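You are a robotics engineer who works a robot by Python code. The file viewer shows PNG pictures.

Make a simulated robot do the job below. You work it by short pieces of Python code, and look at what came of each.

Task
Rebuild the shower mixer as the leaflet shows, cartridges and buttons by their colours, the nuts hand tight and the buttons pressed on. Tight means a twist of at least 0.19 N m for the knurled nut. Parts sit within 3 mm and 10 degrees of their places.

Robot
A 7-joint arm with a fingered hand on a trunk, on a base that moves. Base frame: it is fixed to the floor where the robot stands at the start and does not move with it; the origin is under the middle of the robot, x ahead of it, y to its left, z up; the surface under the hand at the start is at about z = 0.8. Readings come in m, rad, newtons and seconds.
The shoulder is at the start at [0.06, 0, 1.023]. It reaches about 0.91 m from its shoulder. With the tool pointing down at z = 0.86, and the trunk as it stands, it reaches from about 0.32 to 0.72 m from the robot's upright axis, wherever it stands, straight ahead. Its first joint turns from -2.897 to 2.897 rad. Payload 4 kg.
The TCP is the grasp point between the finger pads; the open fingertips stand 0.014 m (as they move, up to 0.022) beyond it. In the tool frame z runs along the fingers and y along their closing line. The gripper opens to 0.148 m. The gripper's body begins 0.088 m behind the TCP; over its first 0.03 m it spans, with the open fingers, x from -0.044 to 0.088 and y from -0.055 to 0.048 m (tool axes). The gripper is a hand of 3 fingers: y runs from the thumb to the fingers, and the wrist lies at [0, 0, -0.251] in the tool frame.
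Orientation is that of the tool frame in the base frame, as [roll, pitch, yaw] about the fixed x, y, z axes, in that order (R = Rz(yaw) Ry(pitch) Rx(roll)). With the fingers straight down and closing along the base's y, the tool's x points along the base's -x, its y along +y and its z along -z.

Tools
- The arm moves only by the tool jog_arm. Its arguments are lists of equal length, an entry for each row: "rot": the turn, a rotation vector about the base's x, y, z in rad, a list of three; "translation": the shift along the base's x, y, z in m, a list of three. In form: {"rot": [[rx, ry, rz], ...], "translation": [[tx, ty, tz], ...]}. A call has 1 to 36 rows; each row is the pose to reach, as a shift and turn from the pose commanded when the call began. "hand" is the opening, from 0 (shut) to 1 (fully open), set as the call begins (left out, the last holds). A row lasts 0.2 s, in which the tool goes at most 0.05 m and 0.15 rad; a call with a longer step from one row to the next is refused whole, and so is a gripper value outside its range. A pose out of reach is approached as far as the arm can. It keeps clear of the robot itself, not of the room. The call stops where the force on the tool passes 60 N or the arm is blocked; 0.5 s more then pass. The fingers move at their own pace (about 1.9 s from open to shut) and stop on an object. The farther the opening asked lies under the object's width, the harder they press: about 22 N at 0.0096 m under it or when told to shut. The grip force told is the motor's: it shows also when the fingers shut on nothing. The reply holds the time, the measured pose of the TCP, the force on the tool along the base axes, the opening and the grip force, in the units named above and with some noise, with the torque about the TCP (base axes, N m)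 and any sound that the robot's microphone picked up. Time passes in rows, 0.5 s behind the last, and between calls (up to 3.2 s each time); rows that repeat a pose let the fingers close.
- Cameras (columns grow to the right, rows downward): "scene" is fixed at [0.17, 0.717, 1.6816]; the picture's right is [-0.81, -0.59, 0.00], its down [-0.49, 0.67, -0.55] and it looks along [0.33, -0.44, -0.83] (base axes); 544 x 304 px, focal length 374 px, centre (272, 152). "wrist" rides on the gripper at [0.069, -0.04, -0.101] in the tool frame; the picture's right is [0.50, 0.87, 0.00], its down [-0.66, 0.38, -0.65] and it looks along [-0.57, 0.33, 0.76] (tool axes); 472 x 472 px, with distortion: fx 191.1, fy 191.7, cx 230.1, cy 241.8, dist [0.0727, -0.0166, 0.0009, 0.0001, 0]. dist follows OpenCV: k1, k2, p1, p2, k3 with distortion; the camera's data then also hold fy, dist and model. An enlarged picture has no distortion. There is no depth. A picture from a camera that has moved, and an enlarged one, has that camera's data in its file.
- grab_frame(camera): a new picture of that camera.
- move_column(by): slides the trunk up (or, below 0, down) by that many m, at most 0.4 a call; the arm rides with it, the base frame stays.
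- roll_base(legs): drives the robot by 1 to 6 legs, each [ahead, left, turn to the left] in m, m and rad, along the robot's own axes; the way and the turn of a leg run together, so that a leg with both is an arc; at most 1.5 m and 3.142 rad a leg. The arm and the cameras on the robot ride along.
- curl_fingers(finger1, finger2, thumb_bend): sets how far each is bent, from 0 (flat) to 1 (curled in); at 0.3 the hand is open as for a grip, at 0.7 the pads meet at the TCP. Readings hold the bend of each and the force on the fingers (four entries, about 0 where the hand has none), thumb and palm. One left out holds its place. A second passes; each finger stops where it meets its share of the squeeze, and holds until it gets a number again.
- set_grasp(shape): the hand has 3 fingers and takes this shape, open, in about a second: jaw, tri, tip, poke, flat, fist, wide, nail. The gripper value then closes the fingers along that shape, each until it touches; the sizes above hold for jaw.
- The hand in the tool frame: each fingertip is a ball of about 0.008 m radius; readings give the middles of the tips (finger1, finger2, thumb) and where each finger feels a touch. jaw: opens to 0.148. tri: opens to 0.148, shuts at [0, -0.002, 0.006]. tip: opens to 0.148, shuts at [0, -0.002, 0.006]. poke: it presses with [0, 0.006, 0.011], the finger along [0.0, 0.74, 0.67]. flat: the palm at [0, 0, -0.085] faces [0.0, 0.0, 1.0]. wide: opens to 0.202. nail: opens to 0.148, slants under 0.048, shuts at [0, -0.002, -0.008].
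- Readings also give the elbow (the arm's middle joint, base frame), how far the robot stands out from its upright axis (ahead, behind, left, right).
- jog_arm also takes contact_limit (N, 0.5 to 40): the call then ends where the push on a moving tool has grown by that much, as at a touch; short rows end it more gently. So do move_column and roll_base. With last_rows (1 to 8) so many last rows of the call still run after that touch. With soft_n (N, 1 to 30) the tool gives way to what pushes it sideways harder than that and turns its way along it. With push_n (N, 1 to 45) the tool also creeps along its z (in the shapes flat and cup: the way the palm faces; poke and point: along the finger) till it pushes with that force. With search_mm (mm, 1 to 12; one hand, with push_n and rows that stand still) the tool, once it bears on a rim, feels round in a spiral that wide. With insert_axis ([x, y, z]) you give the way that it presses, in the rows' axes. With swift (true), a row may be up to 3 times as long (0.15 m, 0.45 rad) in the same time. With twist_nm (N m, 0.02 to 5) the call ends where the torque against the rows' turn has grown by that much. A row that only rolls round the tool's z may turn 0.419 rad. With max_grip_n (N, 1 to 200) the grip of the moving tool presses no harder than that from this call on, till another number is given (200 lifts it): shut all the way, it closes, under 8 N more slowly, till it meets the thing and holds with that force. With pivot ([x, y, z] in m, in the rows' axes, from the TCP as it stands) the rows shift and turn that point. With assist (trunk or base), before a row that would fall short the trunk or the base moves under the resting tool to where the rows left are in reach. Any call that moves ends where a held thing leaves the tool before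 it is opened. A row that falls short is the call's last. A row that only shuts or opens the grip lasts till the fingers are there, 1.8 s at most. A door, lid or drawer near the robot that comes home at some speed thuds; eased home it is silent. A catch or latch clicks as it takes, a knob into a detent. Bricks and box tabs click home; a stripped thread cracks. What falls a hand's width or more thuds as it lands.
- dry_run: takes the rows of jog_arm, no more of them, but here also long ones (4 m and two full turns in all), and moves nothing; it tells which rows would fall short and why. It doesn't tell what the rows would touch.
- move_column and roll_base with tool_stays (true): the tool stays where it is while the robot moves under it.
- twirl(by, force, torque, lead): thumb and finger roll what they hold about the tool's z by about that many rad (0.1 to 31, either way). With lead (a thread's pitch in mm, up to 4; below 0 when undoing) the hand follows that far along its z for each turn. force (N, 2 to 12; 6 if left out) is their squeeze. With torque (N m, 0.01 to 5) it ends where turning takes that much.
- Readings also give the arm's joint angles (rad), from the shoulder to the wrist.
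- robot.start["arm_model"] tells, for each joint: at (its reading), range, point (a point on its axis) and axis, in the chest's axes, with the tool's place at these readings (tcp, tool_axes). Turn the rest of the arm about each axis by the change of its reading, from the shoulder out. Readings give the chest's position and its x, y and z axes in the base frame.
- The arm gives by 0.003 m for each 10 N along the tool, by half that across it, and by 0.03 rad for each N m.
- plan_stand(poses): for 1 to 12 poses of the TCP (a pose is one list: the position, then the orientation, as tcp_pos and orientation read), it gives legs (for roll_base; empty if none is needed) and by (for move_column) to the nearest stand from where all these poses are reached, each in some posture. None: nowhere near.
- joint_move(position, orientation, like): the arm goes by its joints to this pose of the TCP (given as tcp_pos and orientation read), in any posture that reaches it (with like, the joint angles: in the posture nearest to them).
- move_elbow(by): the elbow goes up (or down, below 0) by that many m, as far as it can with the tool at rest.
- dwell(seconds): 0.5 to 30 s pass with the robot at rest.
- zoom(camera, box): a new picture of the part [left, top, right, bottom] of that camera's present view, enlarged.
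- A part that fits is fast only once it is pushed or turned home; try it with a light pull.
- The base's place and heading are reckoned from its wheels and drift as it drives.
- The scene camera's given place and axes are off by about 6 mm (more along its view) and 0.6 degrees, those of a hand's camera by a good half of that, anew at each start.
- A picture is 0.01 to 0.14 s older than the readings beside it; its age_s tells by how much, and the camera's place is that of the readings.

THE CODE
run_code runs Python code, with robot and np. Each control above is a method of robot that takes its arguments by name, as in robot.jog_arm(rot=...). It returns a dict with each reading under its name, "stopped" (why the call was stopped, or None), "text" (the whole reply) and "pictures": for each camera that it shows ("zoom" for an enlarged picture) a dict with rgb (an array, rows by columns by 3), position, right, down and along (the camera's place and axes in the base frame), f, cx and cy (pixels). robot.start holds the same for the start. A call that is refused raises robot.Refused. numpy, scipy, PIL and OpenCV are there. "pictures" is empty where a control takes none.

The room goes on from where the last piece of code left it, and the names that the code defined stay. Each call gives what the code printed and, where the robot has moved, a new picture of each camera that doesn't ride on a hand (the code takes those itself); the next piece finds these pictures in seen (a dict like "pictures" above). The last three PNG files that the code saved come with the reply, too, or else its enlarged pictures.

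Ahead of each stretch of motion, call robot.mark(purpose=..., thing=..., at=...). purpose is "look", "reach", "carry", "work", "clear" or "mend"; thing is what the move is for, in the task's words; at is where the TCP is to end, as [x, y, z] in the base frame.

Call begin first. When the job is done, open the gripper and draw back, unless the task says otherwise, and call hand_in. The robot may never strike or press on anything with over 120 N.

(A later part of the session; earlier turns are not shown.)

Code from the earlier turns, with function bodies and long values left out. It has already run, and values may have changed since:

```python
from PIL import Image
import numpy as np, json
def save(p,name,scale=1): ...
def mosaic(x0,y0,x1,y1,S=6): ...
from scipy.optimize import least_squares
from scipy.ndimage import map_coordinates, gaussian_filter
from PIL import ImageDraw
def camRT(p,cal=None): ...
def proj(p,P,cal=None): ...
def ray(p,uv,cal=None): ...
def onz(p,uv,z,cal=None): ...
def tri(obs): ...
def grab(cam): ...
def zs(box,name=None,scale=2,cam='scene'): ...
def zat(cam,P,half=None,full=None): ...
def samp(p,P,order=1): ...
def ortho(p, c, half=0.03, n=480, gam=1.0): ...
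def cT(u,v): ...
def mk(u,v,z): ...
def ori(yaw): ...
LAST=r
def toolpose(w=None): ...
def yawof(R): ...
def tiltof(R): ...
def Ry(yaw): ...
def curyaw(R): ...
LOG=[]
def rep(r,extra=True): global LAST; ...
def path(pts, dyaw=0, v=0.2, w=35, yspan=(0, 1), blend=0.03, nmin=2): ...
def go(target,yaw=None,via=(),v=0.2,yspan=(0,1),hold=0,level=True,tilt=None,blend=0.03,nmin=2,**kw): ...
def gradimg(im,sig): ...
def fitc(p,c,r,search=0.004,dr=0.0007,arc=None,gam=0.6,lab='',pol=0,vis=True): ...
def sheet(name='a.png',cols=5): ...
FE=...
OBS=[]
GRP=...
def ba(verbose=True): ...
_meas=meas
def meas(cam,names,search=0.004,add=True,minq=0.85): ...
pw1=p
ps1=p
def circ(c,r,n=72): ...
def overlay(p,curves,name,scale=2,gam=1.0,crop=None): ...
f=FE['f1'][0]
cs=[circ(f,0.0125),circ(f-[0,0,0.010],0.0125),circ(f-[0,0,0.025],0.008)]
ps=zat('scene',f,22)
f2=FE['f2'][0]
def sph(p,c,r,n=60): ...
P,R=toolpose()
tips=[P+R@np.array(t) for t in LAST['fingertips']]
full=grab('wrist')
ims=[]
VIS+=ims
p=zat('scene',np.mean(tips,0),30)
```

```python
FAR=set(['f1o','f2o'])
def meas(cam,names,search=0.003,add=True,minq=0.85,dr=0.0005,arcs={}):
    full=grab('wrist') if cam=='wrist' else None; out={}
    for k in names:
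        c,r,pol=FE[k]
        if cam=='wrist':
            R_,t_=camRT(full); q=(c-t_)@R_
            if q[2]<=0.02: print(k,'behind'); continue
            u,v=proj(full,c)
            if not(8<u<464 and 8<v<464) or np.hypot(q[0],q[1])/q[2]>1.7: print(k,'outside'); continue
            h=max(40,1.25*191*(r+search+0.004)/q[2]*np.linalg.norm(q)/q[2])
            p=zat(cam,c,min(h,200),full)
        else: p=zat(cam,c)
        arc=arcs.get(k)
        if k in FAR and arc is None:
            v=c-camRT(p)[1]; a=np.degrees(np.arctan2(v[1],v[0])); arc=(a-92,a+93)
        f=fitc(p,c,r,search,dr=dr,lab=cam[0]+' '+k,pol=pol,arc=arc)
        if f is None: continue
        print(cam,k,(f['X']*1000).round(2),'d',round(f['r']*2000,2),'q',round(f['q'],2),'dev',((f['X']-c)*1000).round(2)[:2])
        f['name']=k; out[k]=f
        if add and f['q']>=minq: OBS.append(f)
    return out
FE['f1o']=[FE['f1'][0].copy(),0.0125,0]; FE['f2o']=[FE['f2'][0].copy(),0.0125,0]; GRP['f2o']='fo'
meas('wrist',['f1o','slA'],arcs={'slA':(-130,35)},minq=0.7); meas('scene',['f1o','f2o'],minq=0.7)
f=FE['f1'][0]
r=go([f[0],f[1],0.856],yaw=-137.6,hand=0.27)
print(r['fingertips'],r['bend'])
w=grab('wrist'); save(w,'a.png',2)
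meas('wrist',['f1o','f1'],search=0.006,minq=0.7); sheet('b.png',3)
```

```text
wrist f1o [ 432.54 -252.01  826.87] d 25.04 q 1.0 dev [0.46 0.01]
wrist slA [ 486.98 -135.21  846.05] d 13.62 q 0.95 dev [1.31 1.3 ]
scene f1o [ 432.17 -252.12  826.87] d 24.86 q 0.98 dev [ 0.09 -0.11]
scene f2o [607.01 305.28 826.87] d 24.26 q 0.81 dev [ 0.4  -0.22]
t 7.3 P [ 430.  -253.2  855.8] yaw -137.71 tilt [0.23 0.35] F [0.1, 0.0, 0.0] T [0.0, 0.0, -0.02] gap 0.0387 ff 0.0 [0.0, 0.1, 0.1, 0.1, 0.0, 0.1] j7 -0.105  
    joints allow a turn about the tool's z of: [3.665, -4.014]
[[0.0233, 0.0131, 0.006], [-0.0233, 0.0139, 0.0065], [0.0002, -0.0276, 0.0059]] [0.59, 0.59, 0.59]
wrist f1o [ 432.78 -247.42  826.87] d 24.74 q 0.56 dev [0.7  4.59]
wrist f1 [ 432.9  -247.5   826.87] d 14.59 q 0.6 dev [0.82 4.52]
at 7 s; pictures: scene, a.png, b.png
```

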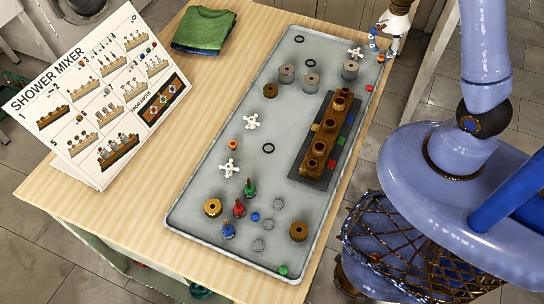

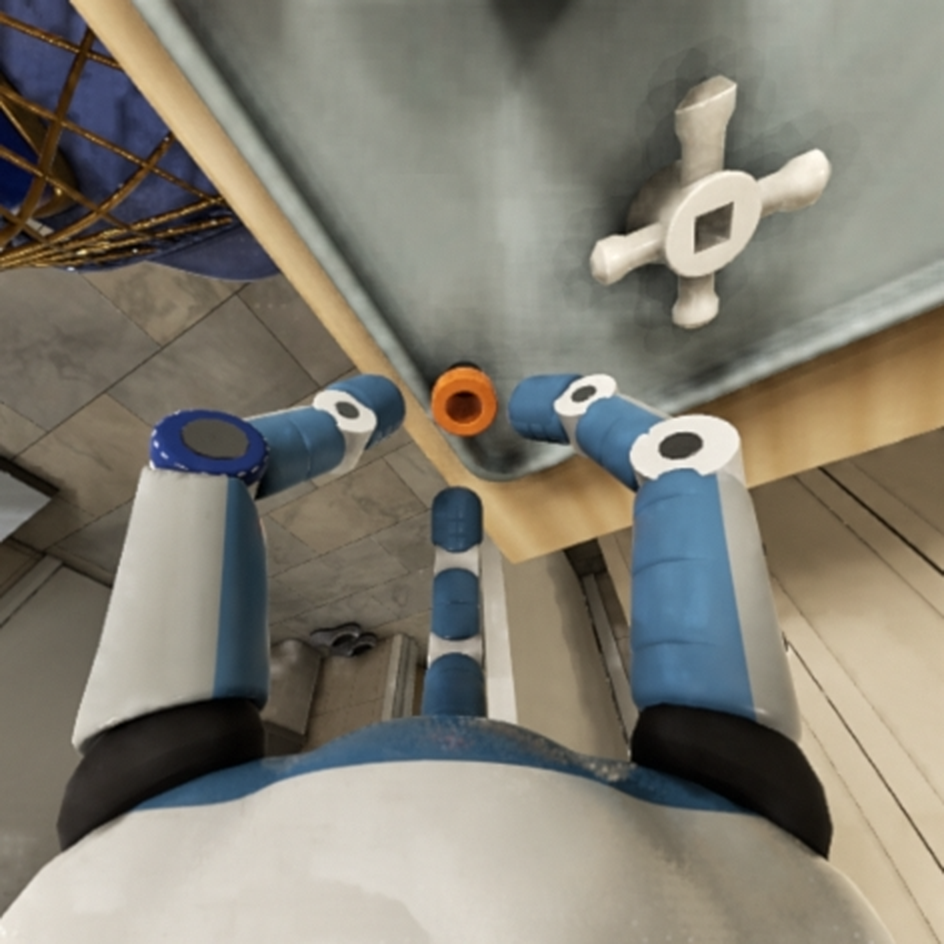

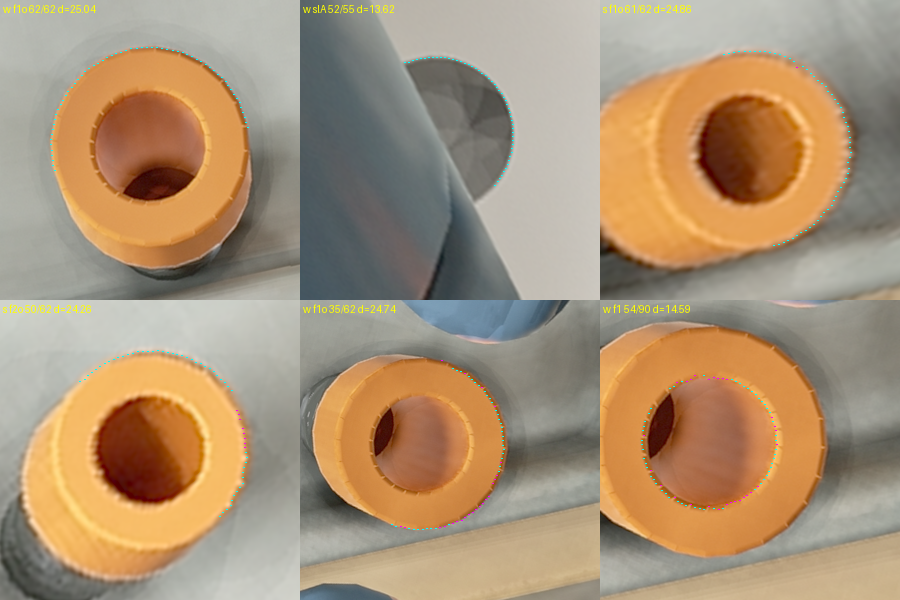

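```python
import inspect
_fitc0=fitc
def fitc(p,c,r,search=0.004,dr=0.0007,arc=None,gam=0.6,lab='',pol=0,vis=True,floor=0.00022):
    c=np.array(c,float); half=r+search+dr+0.003; n=300; px=2*half/n
    im=ortho(p,c,half,n,gam)
    R_,t_=camRT(p); res0=np.linalg.norm(c-t_)/p['f']; res=max(res0,floor)
    gy,gx=gradimg(im,max(1.0,0.7*res))
    gy,gx=gradimg(im,max(1.0,0.7*res/px))
    ang=np.radians(np.arange(0,360,4.) if arc is None else np.concatenate([np.arange(arc[i],arc[i+1],3.) for i in range(0,len(arc),2)]))
    ny,nx=-np.cos(ang),-np.sin(ang)
    def rad(Y,X,order):
        a=np.stack([map_coordinates(gy[...,k],[Y,X],order=order,mode='nearest') for k in range(3)],-1)
        b=np.stack([map_coordinates(gx[...,k],[Y,X],order=order,mode='nearest') for k in range(3)],-1)
        g=a*ny[:,None]+b*nx[:,None]; m=np.linalg.norm(g,axis=-1)
        if pol: m=m*(np.sign(g.sum(-1))==pol)
        return m
    st=max(0.00025,search/14)/px; o=np.arange(-search/px,search/px+1e-6,st); rs=(r+np.linspace(-dr,dr,5 if dr>0 else 1))/px
    OY,OX,RR=np.meshgrid(o,o,rs,indexing='ij'); m0=n/2-.5
    m=rad(m0+OY[...,None]+RR[...,None]*ny,m0+OX[...,None]+RR[...,None]*nx,0)
    sc=np.sqrt(m).mean(-1); i=np.unravel_index(sc.argmax(),sc.shape); q=np.array([m0+OY[i],m0+OX[i],RR[i]])
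    for wdt in (max(0.0007,1.5*res),max(0.0005,res)):
        ds=np.linspace(-wdt,wdt,31)/px
        m=rad(q[0]+(q[2]+ds[:,None])*ny,q[1]+(q[2]+ds[:,None])*nx,1)
        j=m.argmax(0); ok=(j>0)&(j<30)&(m.max(0)>max(0.15,0.2*np.median(m.max(0)))); jj=np.clip(j,1,29); k=np.arange(len(ang))
        a,b,cc=m[jj-1,k],m[jj,k],m[jj+1,k]; off=np.clip(0.5*(a-cc)/(a-2*b+cc-1e-9),-1,1)
        rr=q[2]+ds[jj]+off*(ds[1]-ds[0]); EY,EX=(q[0]+rr*ny)[ok],(q[1]+rr*nx)[ok]
        if ok.sum()<8: print(lab,'fit failed'); return None
        r0=r/px
        f=least_squares(lambda z:np.r_[np.hypot(EY-z[0],EX-z[1])-z[2],(z[2]-r0)*(30 if dr==0 else 0)],q,loss='cauchy',f_scale=0.4*res/px); q=f.x
    inl=np.abs(f.fun[:-1])<0.75*res/px
    X=np.array([c[0]-(q[0]-m0)*px,c[1]-(q[1]-m0)*px,c[2]])
    if vis:
        I=Image.fromarray(im); d=ImageDraw.Draw(I)
        for y,x,g in zip(EY,EX,inl): d.point([(x+.5,y+.5),(x+1.5,y+.5)],fill=(0,255,255) if g else (255,0,255))
        d.text((3,3),f'{lab} {inl.sum()}/{len(ang)} d={2000*q[2]*px:.2f}',fill=(255,255,0)); VIS.append(I)
    return dict(X=X,r=q[2]*px,uv=proj(p,X),q=inl.sum()/len(ang),res=res,p={k:v for k,v in p.items() if k!='rgb'})
OBS[:]=[o for o in OBS if o['name'] not in('f2o','f1','f2')]
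meas('wrist',['f1o'],search=0.006,minq=0.7); meas('scene',['f2o'],minq=0.7); sheet('a.png')
ba()
P,R=toolpose(); tips=[P+R@np.array(t) for t in LAST['fingertips']]
full=grab('wrist')
for t in tips:
    p=zat('wrist',t,40,full); VIS.append(overlay(p,[sph(p,t,0.008),sph(p,t,0.010)],None,1,0.7))
sheet('b.png',3)
p=zat('scene',np.mean(tips,0),30); overlay(p,[sph(p,t,0.008) for t in tips],'c.png')
```

```text
wrist f1o [ 432.96 -247.76  826.87] d 25.11 q 0.56 dev [0.88 4.26]
scene f2o [607.   305.29 826.87] d 24.26 q 0.82 dev [ 0.39 -0.21]
scene [-1.7  0.2  2.7] [-0.09  0.18 -0.05] wrist [ 0.08 -0.69 -0.99] +- [2.52 2.72 2.92] [-0.148 -0.085 -0.239] tool [ 1.05 -0.51 -0.3 ]
  B [429.86  33.46 874.3 ] d 25.91 sd [3.26 2.62] 3.21 res [np.float64(0.05), np.float64(0.02)]
  G [411.6  116.58 874.3 ] d 25.91 sd [3.28 2.74] 3.21 res [np.float64(0.04), np.float64(0.02)]
  R [393.38 199.91 874.3 ] d 25.91 sd [3.33 2.93] 3.21 res [np.float64(0.0)]
  f1o [ 430.97 -252.27  829.06] d 24.65 sd [3.36 2.46] 3.69 res [np.float64(0.02), np.float64(0.06)]
  f2o [605.08 304.21 829.06] d 24.65 sd [4.75 3.72] 3.69 res [np.float64(0.0)]
  inB [440.96 -17.37 868.44] d 18.04 sd [3.28 2.6 ] 3.29 res [np.float64(0.03), np.float64(0.01)]
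  inR [382.18 250.91 868.44] d 18.04 sd [3.39 3.09] 3.29 res [np.float64(0.0)]
  nutA [643.02  75.97 827.95] d 13.19 sd [4.26 3.4 ] 3.28 res [np.float64(0.0), np.float64(0.0)]
  nutB [524.76 480.49 827.95] d 13.19 sd [4.45 4.14] 3.28 res [np.float64(0.0)]
  nutC [316.4  405.2  827.95] d 13.19 sd [3.9  3.67] 3.28 res [np.float64(0.0)]
  slA [ 484.49 -136.88  848.1 ] d 13.3 sd [3.42 2.64] 3.22 res [np.float64(0.08), np.float64(0.02)]
  slB [638.85  -5.08 848.1 ] d 13.3 sd [4.17 3.27] 3.22 res [np.float64(0.03), np.float64(0.03)]
  slC [554.82 -16.11 848.1 ] d 13.3 sd [3.74 2.97] 3.22 res [np.float64(0.04), np.float64(0.02)]
rms mm 0.031
at 7 s; pictures: a.png, b.png, c.png
```

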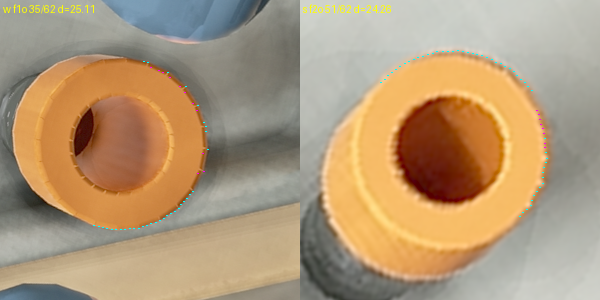

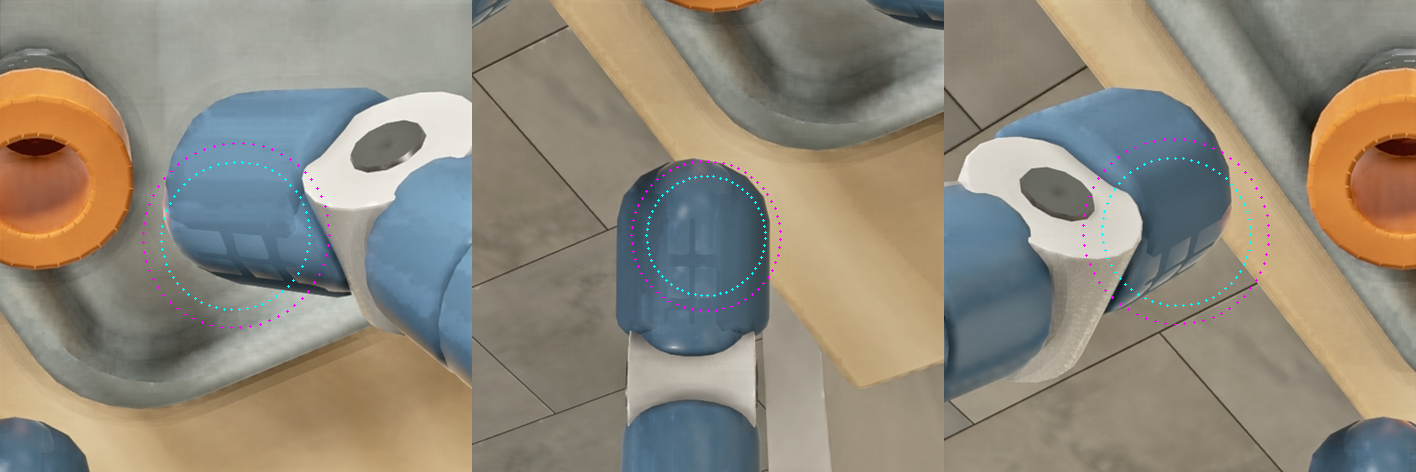

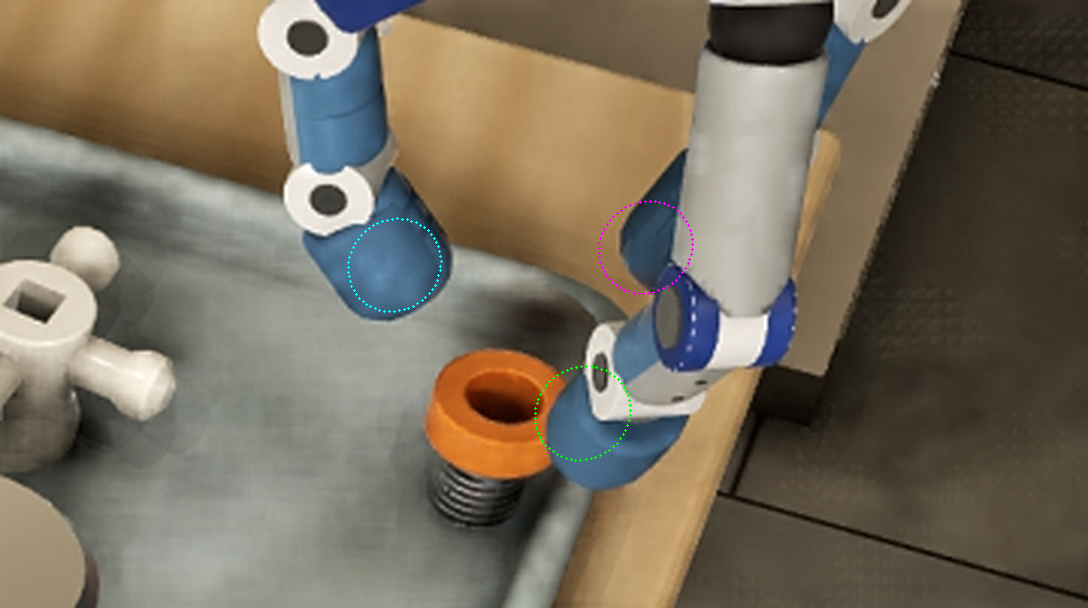

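```python
CH={}
def chan(p,kind):
    a=p['rgb'].astype(np.float32); q=dict(p)
    s=a.sum(-1)+30
    if kind=='orange': v=(a[...,0]-a[...,2])/s*300+60
    elif kind=='red': v=(a[...,0]-a[...,1])/s*200+60
    elif kind=='green': v=(a[...,1]-a[...,0])/s*300+90
    elif kind=='blue': v=(a[...,2]-a[...,0])/s*250+90
    q['rgb']=np.repeat(np.clip(v,0,255)[...,None],3,-1); return q
def meas(cam,names,search=0.003,add=True,minq=0.85,dr=0.0005,arcs={}):
    full=grab('wrist') if cam=='wrist' else None; out={}
    for k in names:
        c,r,pol=FE[k]
        if cam=='wrist':
            R_,t_=camRT(full); q=(c-t_)@R_
            if q[2]<=0.02: print(k,'behind'); continue
            u,v=proj(full,c)
            if not(8<u<464 and 8<v<464) or np.hypot(q[0],q[1])/q[2]>1.7: print(k,'outside'); continue
            h=max(40,1.25*191*(r+search+0.004)/q[2]*np.linalg.norm(q)/q[2])
            p=zat(cam,c,min(h,200),full)
        else: p=zat(cam,c)
        arc=arcs.get(k)
        if k in FAR and arc is None:
            v=c-camRT(p)[1]; a=np.degrees(np.arctan2(v[1],v[0])); arc=(a-92,a+93)
        if k in CH: p=chan(p,CH[k])
        f=fitc(p,c,r,search,dr=dr,lab=cam[0]+' '+k,pol=pol,arc=arc,gam=1 if k in CH else 0.6)
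        if f is None: continue
        print(cam,k,(f['X']*1000).round(2),'d',round(f['r']*2000,2),'q',round(f['q'],2),'dev',((f['X']-c)*1000).round(2)[:2])
        f['name']=k; out[k]=f
        if add and f['q']>=minq: OBS.append(f)
    return out
CH.update(f1o='orange',f2o='orange')
OBS[:]=[o for o in OBS if o['name'] not in('f2o','f1o')]
FE['f1o'][1]=FE['f2o'][1]=0.0125
meas('wrist',['f1o'],search=0.006,minq=0.7); meas('scene',['f1o'],minq=2); meas('scene',['f2o'],minq=0.7)
c=FE['f1o'][0]
for pp,cam in((pw1,'w'),(ps1,'s')):
    v=c-camRT(pp)[1]; a=np.degrees(np.arctan2(v[1],v[0]))
    f=fitc(chan(pp,'orange'),c,0.0125,0.003,0.0005,arc=(a-92,a+93),gam=1,lab=cam); f['name']='f1o'; OBS.append(f); print(f['X'],f['r'],f['q'])
sheet('a.png')
ba()
P,R=toolpose(); tips=[P+R@np.array(t) for t in LAST['fingertips']]
full=grab('wrist')
for t in tips:
    p=zat('wrist',t,40,full); VIS.append(overlay(p,[sph(p,t,0.008),sph(p,t,0.010)],None,1,0.7))
sheet('b.png',3)
p=zat('scene',np.mean(tips,0),30); overlay(p,[sph(p,t,0.008) for t in tips],'c.png')
```

```text
wrist f1o [ 433.66 -245.99  829.06] d 24.75 q 1.0 dev [2.69 6.28]
scene f1o [ 431.53 -254.78  829.06] d 21.99 q 0.69 dev [ 0.56 -2.51]
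scene f2o [604.53 304.18 829.06] d 25.12 q 1.0 dev [-0.55 -0.03]
[ 0.43097755 -0.2522614   0.82906191] 0.01233586504666899 1.0
[ 0.43076348 -0.25267547  0.82906191] 0.012622783946416301 0.9354838709677419
scene [0.6 3.3 0.7] [-0.04 -0.11 -0.18] wrist [1.64 1.51 0.76] +- [0.79 2.16 2.27] [-0.137 -0.032 -0.418] tool [-0.6   2.24 -0.41]
  B [431.65  36.54 873.47] d 25.97 sd [0.9  0.85] 3.09 res [np.float64(0.01), np.float64(0.01)]
  G [413.03 119.74 873.47] d 25.97 sd [1.1  1.22] 3.09 res [np.float64(0.01), np.float64(0.0)]
  R [394.39 202.99 873.47] d 25.97 sd [1.29 1.57] 3.09 res [np.float64(0.0)]
  f1o [ 434.1  -249.96  827.62] d 25.05 sd [0.16 0.18] 3.32 res [np.float64(0.01), np.float64(0.02), np.float64(0.07)]
  f2o [606.07 307.81 827.62] d 25.05 sd [2.23 2.12] 3.32 res [np.float64(0.0)]
  inB [443.06 -14.38 867.37] d 18.09 sd [0.77 0.73] 3.14 res [np.float64(0.02), np.float64(0.01)]
  inR [383.01 253.86 867.37] d 18.09 sd [1.39 1.84] 3.14 res [np.float64(0.0)]
  nutA [645.34  79.73 827.07] d 13.21 sd [1.64 1.52] 3.11 res [np.float64(0.02), np.float64(0.01)]
  nutB [525.   484.36 827.07] d 13.21 sd [2.3  2.53] 3.11 res [np.float64(0.0)]
  nutC [316.76 408.1  827.07] d 13.21 sd [2.38 2.95] 3.11 res [np.float64(0.0)]
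  slA [ 487.32 -133.73  847.14] d 13.35 sd [0.57 0.72] 3.06 res [np.float64(0.12), np.float64(0.04)]
  slB [641.56  -1.52 847.14] d 13.35 sd [1.41 1.35] 3.06 res [np.float64(0.01), np.float64(0.01)]
  slC [557.28 -12.81 847.14] d 13.35 sd [1.01 1.07] 3.06 res [np.float64(0.01), np.float64(0.0)]
rms mm 0.033
at 7 s; pictures: a.png, b.png, c.png
```

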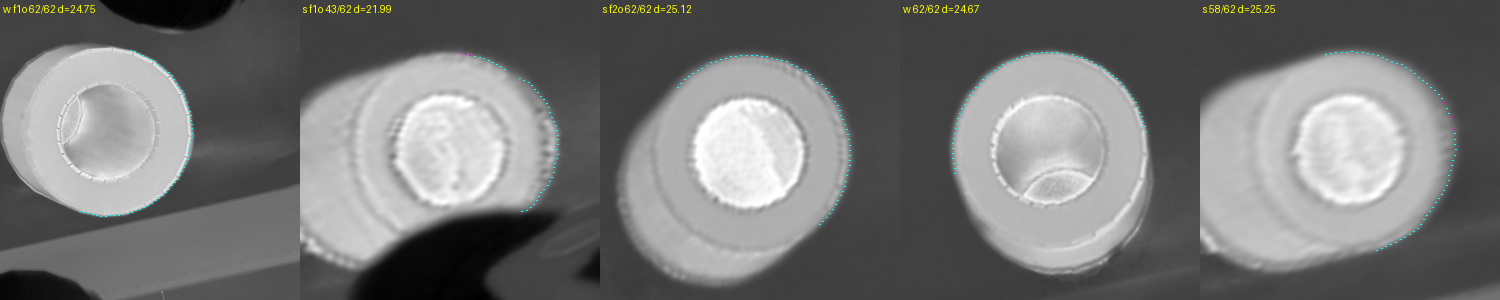

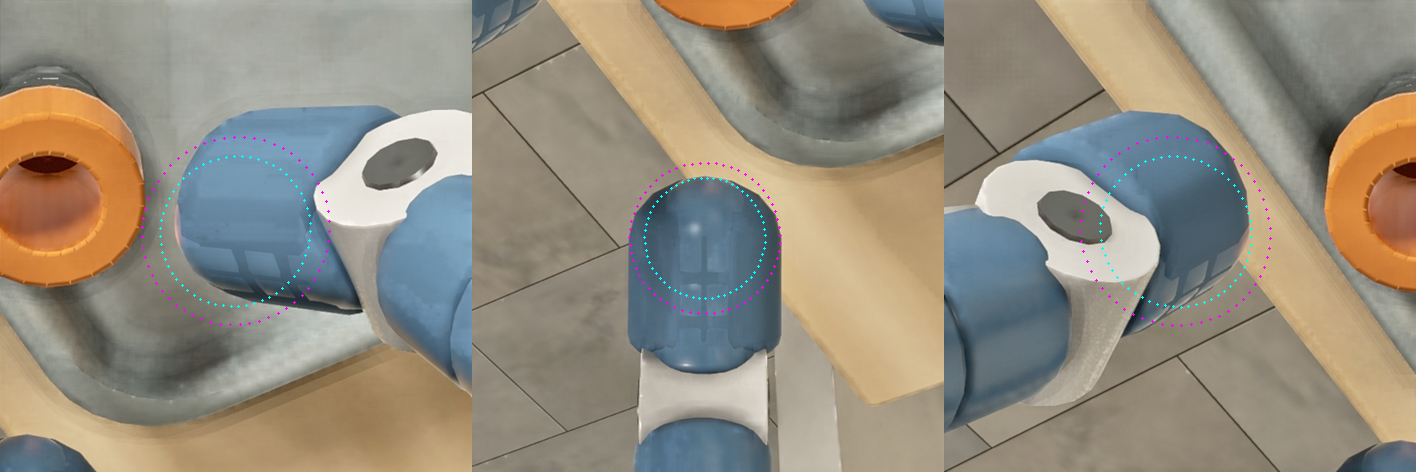

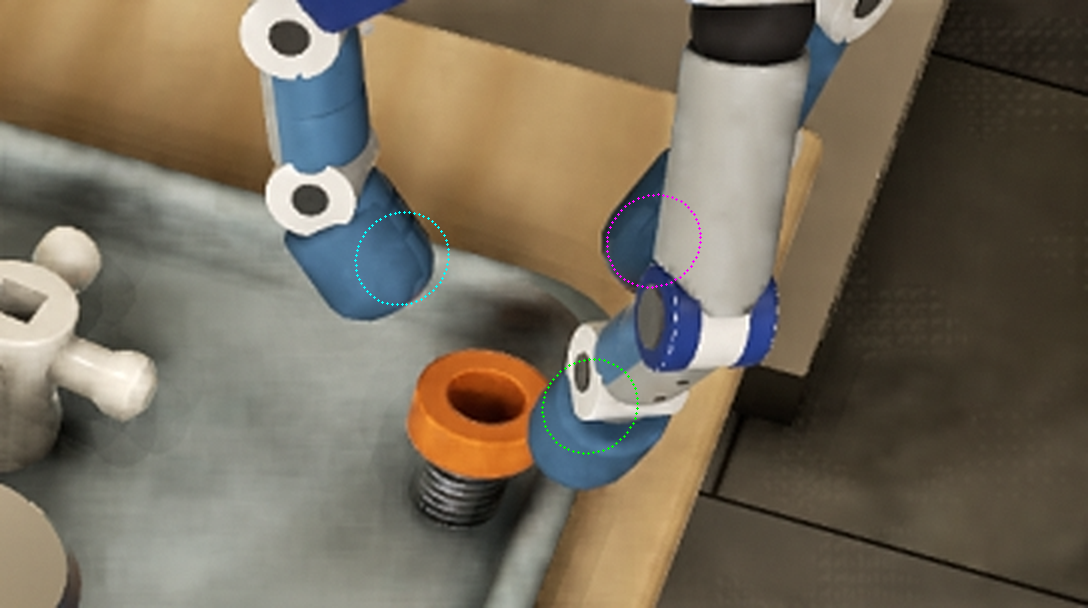

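```python
f=FE['f1o'][0]
r=go([f[0],f[1],0.830],via=[[f[0],f[1],0.848]],v=0.06,blend=0.005)
meas('wrist',['f1o'],add=False); VIS.clear()
def look(P=None,half=60,sh=25,name='a.png',dz=0.0,gam=0.8):
    if P is None: P=toolpose()[0]+[0,0,dz]
    a=zat('wrist',P,half); b=zat('scene',P,sh)
    A=Image.fromarray((255*(a['rgb']/255.)**gam).astype(np.uint8)).resize((760,760),Image.LANCZOS)
    B=Image.fromarray((255*(b['rgb']/255.)**gam).astype(np.uint8)[:,120:424]).resize((760,760),Image.LANCZOS)
    S=Image.new('RGB',(1520,760)); S.paste(A,(0,0)); S.paste(B,(760,0)); S.save(name); return a,b
look(sh=35)
```

```text
t 8.3 P [ 433.1 -249.   830.9] yaw -137.7 tilt [-0.26 -0.06] F [0.2, -0.1, 3.5] T [0.0, 0.05, 0.03] gap 0.0391 ff 0.1 [0.1, 2.2, 0.0, 0.0, 1.6, 0.0] j7 -0.112  
    touch: [-, [-0.0226, 0.0133, 0.015], [0.001, -0.03, 0.015]]
    joints allow a turn about the tool's z of: [3.665, -4.189]
wrist f1o [ 433.7  -249.63  827.62] d 25.34 q 0.84 dev [-0.4   0.34]
at 8 s; pictures: scene, a.png
```

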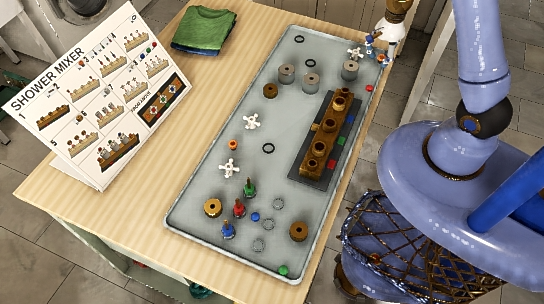

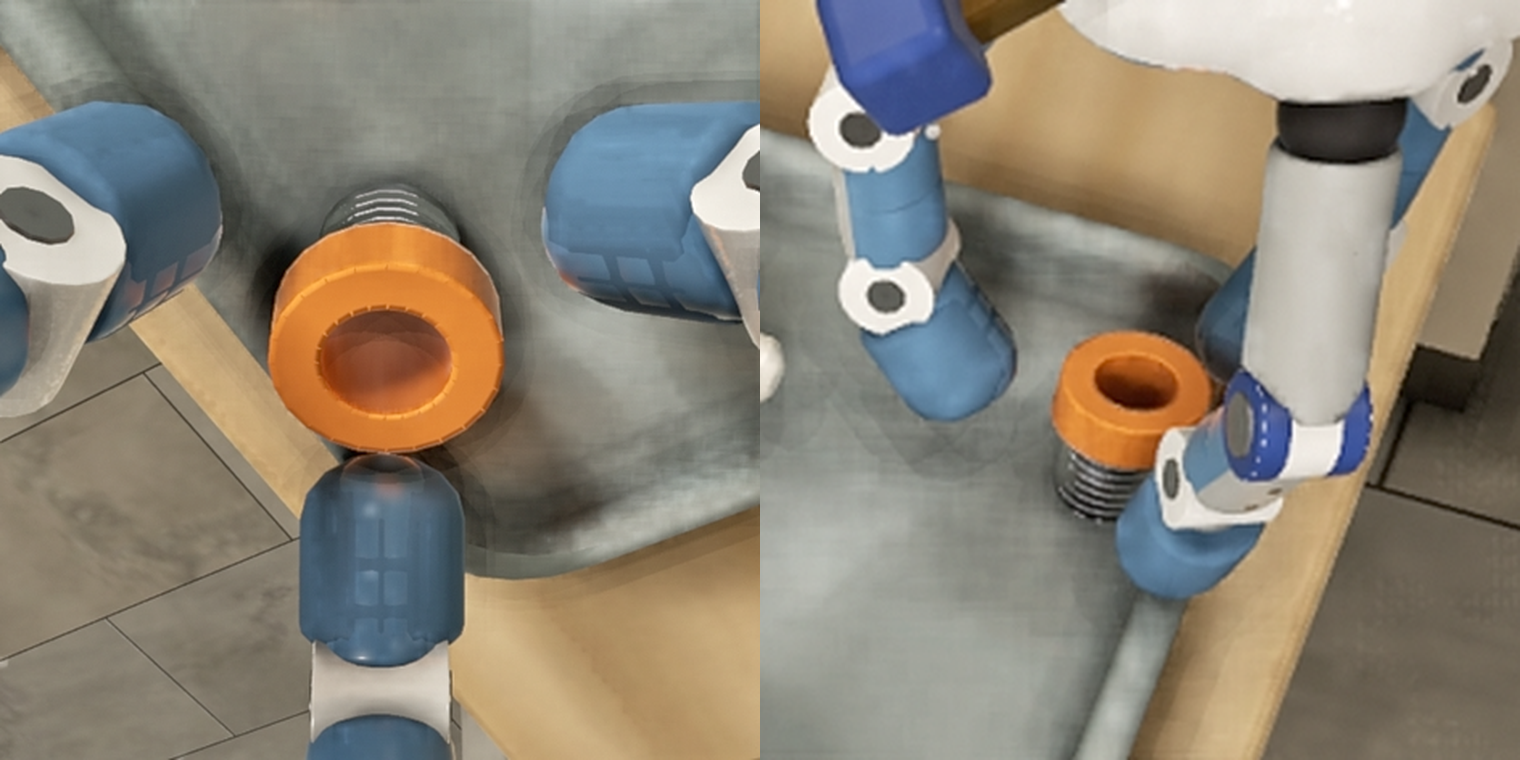

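```python
r=go([0.4340,-0.2499,0.8320],hand=0.27,level=False)
def close(n=8,rows=2,**kw):
    return rep(robot.jog_arm(rot=[[0,0,0]]*rows,translation=[[0,0,0]]*rows,hand=0,max_grip_n=n,**kw))
```

```text
t 9.0 P [ 434.3 -250.9  830.5] yaw -137.62 tilt [-0.39  0.01] F [-0.6, 0.4, -0.7] T [0.02, -0.01, 0.03] gap 0.039 ff 0.0 [0.1, 0.0, 0.0, 0.1, 0.0, 0.0] j7 -0.11  
    joints allow a turn about the tool's z of: [3.665, -4.014]
at 9 s; pictures: scene
```

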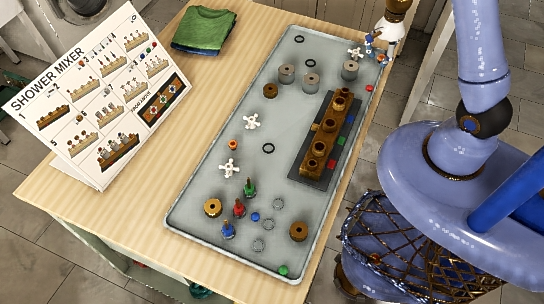

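```python
meas('wrist',['f1o'],add=False,arcs={'f1o':(-200,-130,-85,-15)}); sheet('b.png')
for l in LOG: print((l[0]*1000).round(1),(l[1]*1000).round(1))
print(LAST['orientation'],LAST['joint angles'],LAST['chest position'],LAST['chest axes'])
_=look(sh=35)
```

```text
wrist f1o [ 433.44 -250.39  827.62] d 25.04 q 0.85 dev [-0.66 -0.42]
[ 432.5 -251.   895.4] [ 433.1 -252.2  895.4]
[ 430.1 -252.9  856.2] [ 430.  -253.2  855.8]
[ 434.  -250.6  830.5] [ 433.1 -249.   830.9]
[ 435.4 -250.8  831.3] [ 434.3 -250.9  830.5]
[-3.14, 0.004, 0.739] [0.243, 0.506, -0.49, 1.993, 0.346, 0.73, -0.11] [0.0433, 0.0001, 1.0222] [[1.0, 0.0005, -0.0001], [-0.0005, 1.0, 0.0], [0.0001, 0.0, 1.0]]
at 9 s; pictures: b.png, a.png
```

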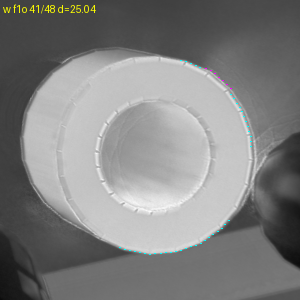

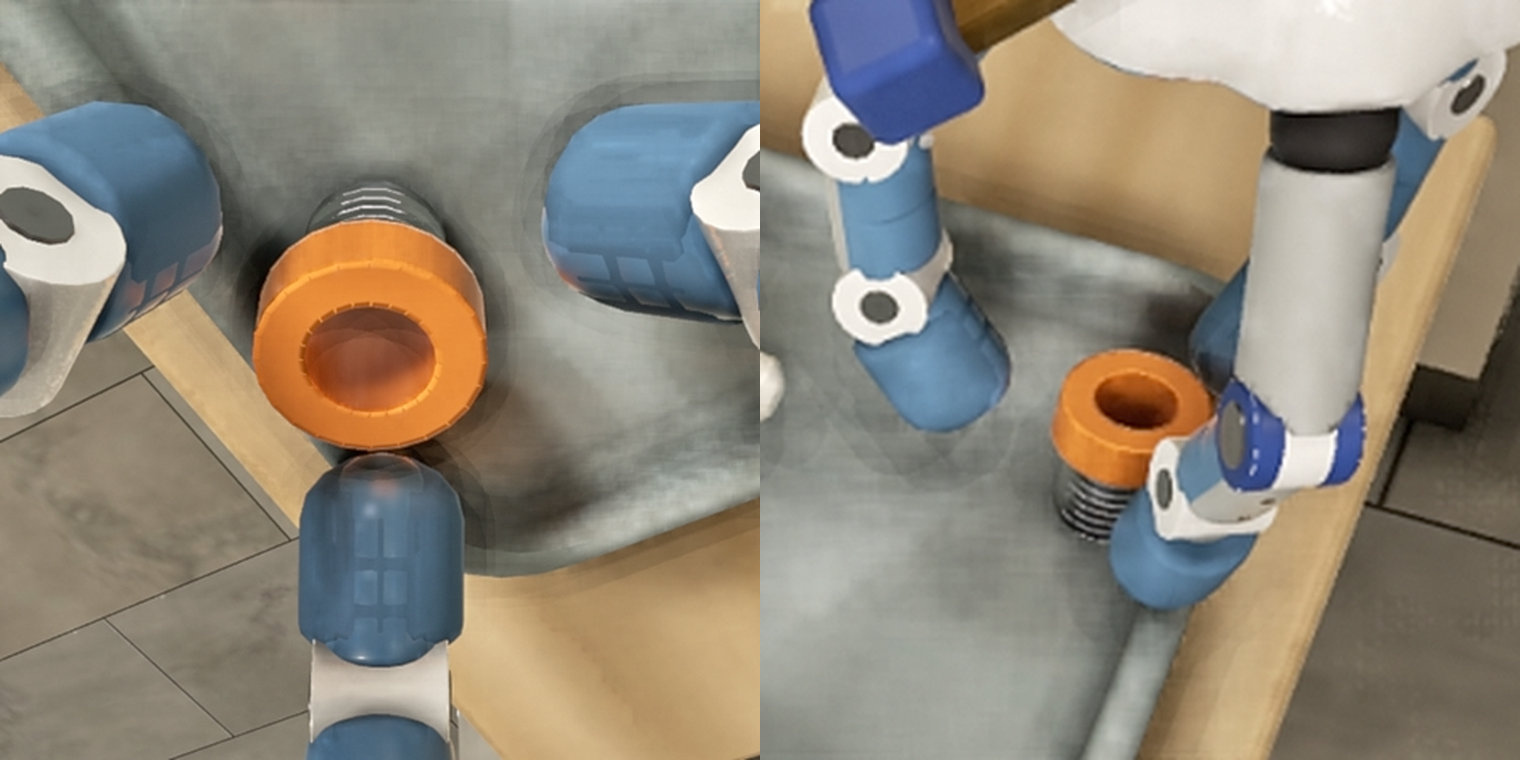

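```python
def shift(d,dyaw=0,v=0.1,hold=0,nmin=2,**kw):
    P,R=toolpose(); return go(P+np.array(d,float),yaw=curyaw(R)+dyaw,v=v,hold=hold,level=False,nmin=nmin,**kw)
r=shift([-0.0009,0.0005,-0.0003],nmin=1)
r=close(8)
print(r['fingertips'])
_=look(sh=35)
```

```text
t 9.3 P [ 434.3 -251.1  830.5] yaw -137.63 tilt [-0.34  0.02] F [-0.6, 0.5, 0.1] T [-0.01, -0.03, 0.02] gap 0.0393 ff 0.0 [0.0, 0.0, 0.0, 0.0, 0.0, 0.0] j7 -0.112  
    joints allow a turn about the tool's z of: [3.665, -4.014]
t 10.7 P [ 434.3 -251.   830.5] yaw -137.63 tilt [-0.34  0.02] F [0.4, 0.3, 0.0] T [-0.01, 0.02, -0.01] gap 0.0202 ff 8.2 [7.3, 7.2, 0.1, 0.0, 7.2, 0.1] j7 -0.112  
    mean force: [0.12, 0.17, 0.11]
    touch: [[0.0111, 0.0074, 0.0058], [-0.0105, 0.007, 0.005], [0.0005, -0.011, 0.0061]]
    joints allow a turn about the tool's z of: [3.665, -4.014]
[[0.0158, 0.0088, 0.005], [-0.0162, 0.0091, 0.005], [-0.0006, -0.0161, 0.0054]]
at 11 s; pictures: scene, a.png
```

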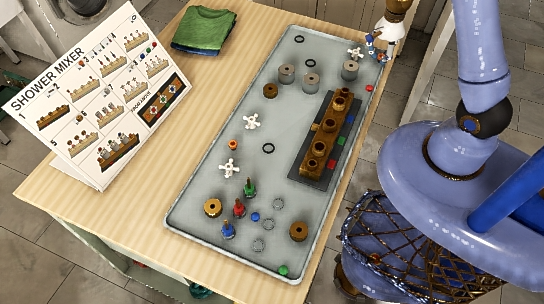

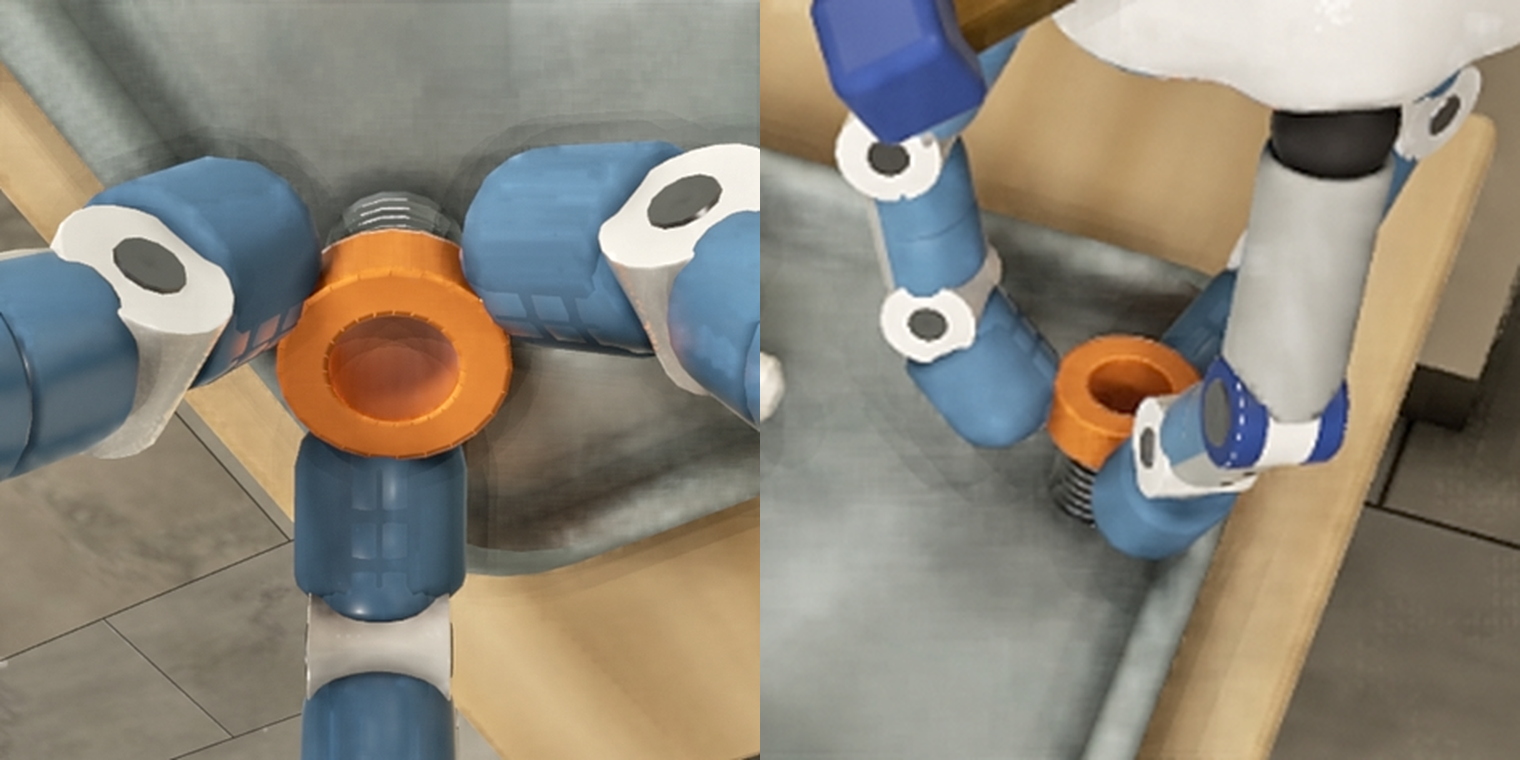

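```python
t=FE['inB'][0]
robot.mark(purpose='carry',thing='first orange filter',at=[t[0],t[1],0.878])
P,R=toolpose()
r=go([t[0],t[1],0.9035],yaw=20,via=[P+[0,0,0.07],[t[0],t[1]-0.06,0.925]],yspan=(0.08,0.95))
a,b=look(sh=35,dz=-0.02)
m=meas('wrist',['inB','B','G'],add=False); sheet('b.png')
```

```text
t 16.9 P [444.7 -13.2 902.4] yaw 19.83 tilt [-0.08  0.13] F [-0.7, -0.5, 0.0] T [0.04, 0.0, 0.01] gap 0.0204 ff 7.7 [7.7, 7.2, 0.0, 0.1, 6.3, 0.1] j7 -1.953  
    touch: [[0.0109, 0.0077, 0.0046], [-0.0113, 0.008, 0.0052], [-0.0001, -0.0097, 0.0056]]
    joints allow a turn about the tool's z of: [5.061, -1.047]
wrist inB [443.3  -15.14 867.37] d 18.22 q 0.57 dev [ 0.24 -0.76]
wrist B [431.99  35.84 873.47] d 26.13 q 0.61 dev [ 0.34 -0.7 ]
wrist G [410.18 122.33 873.47] d 24.87 q 0.4 dev [-2.84  2.6 ]
at 17 s; pictures: scene, a.png, b.png
```

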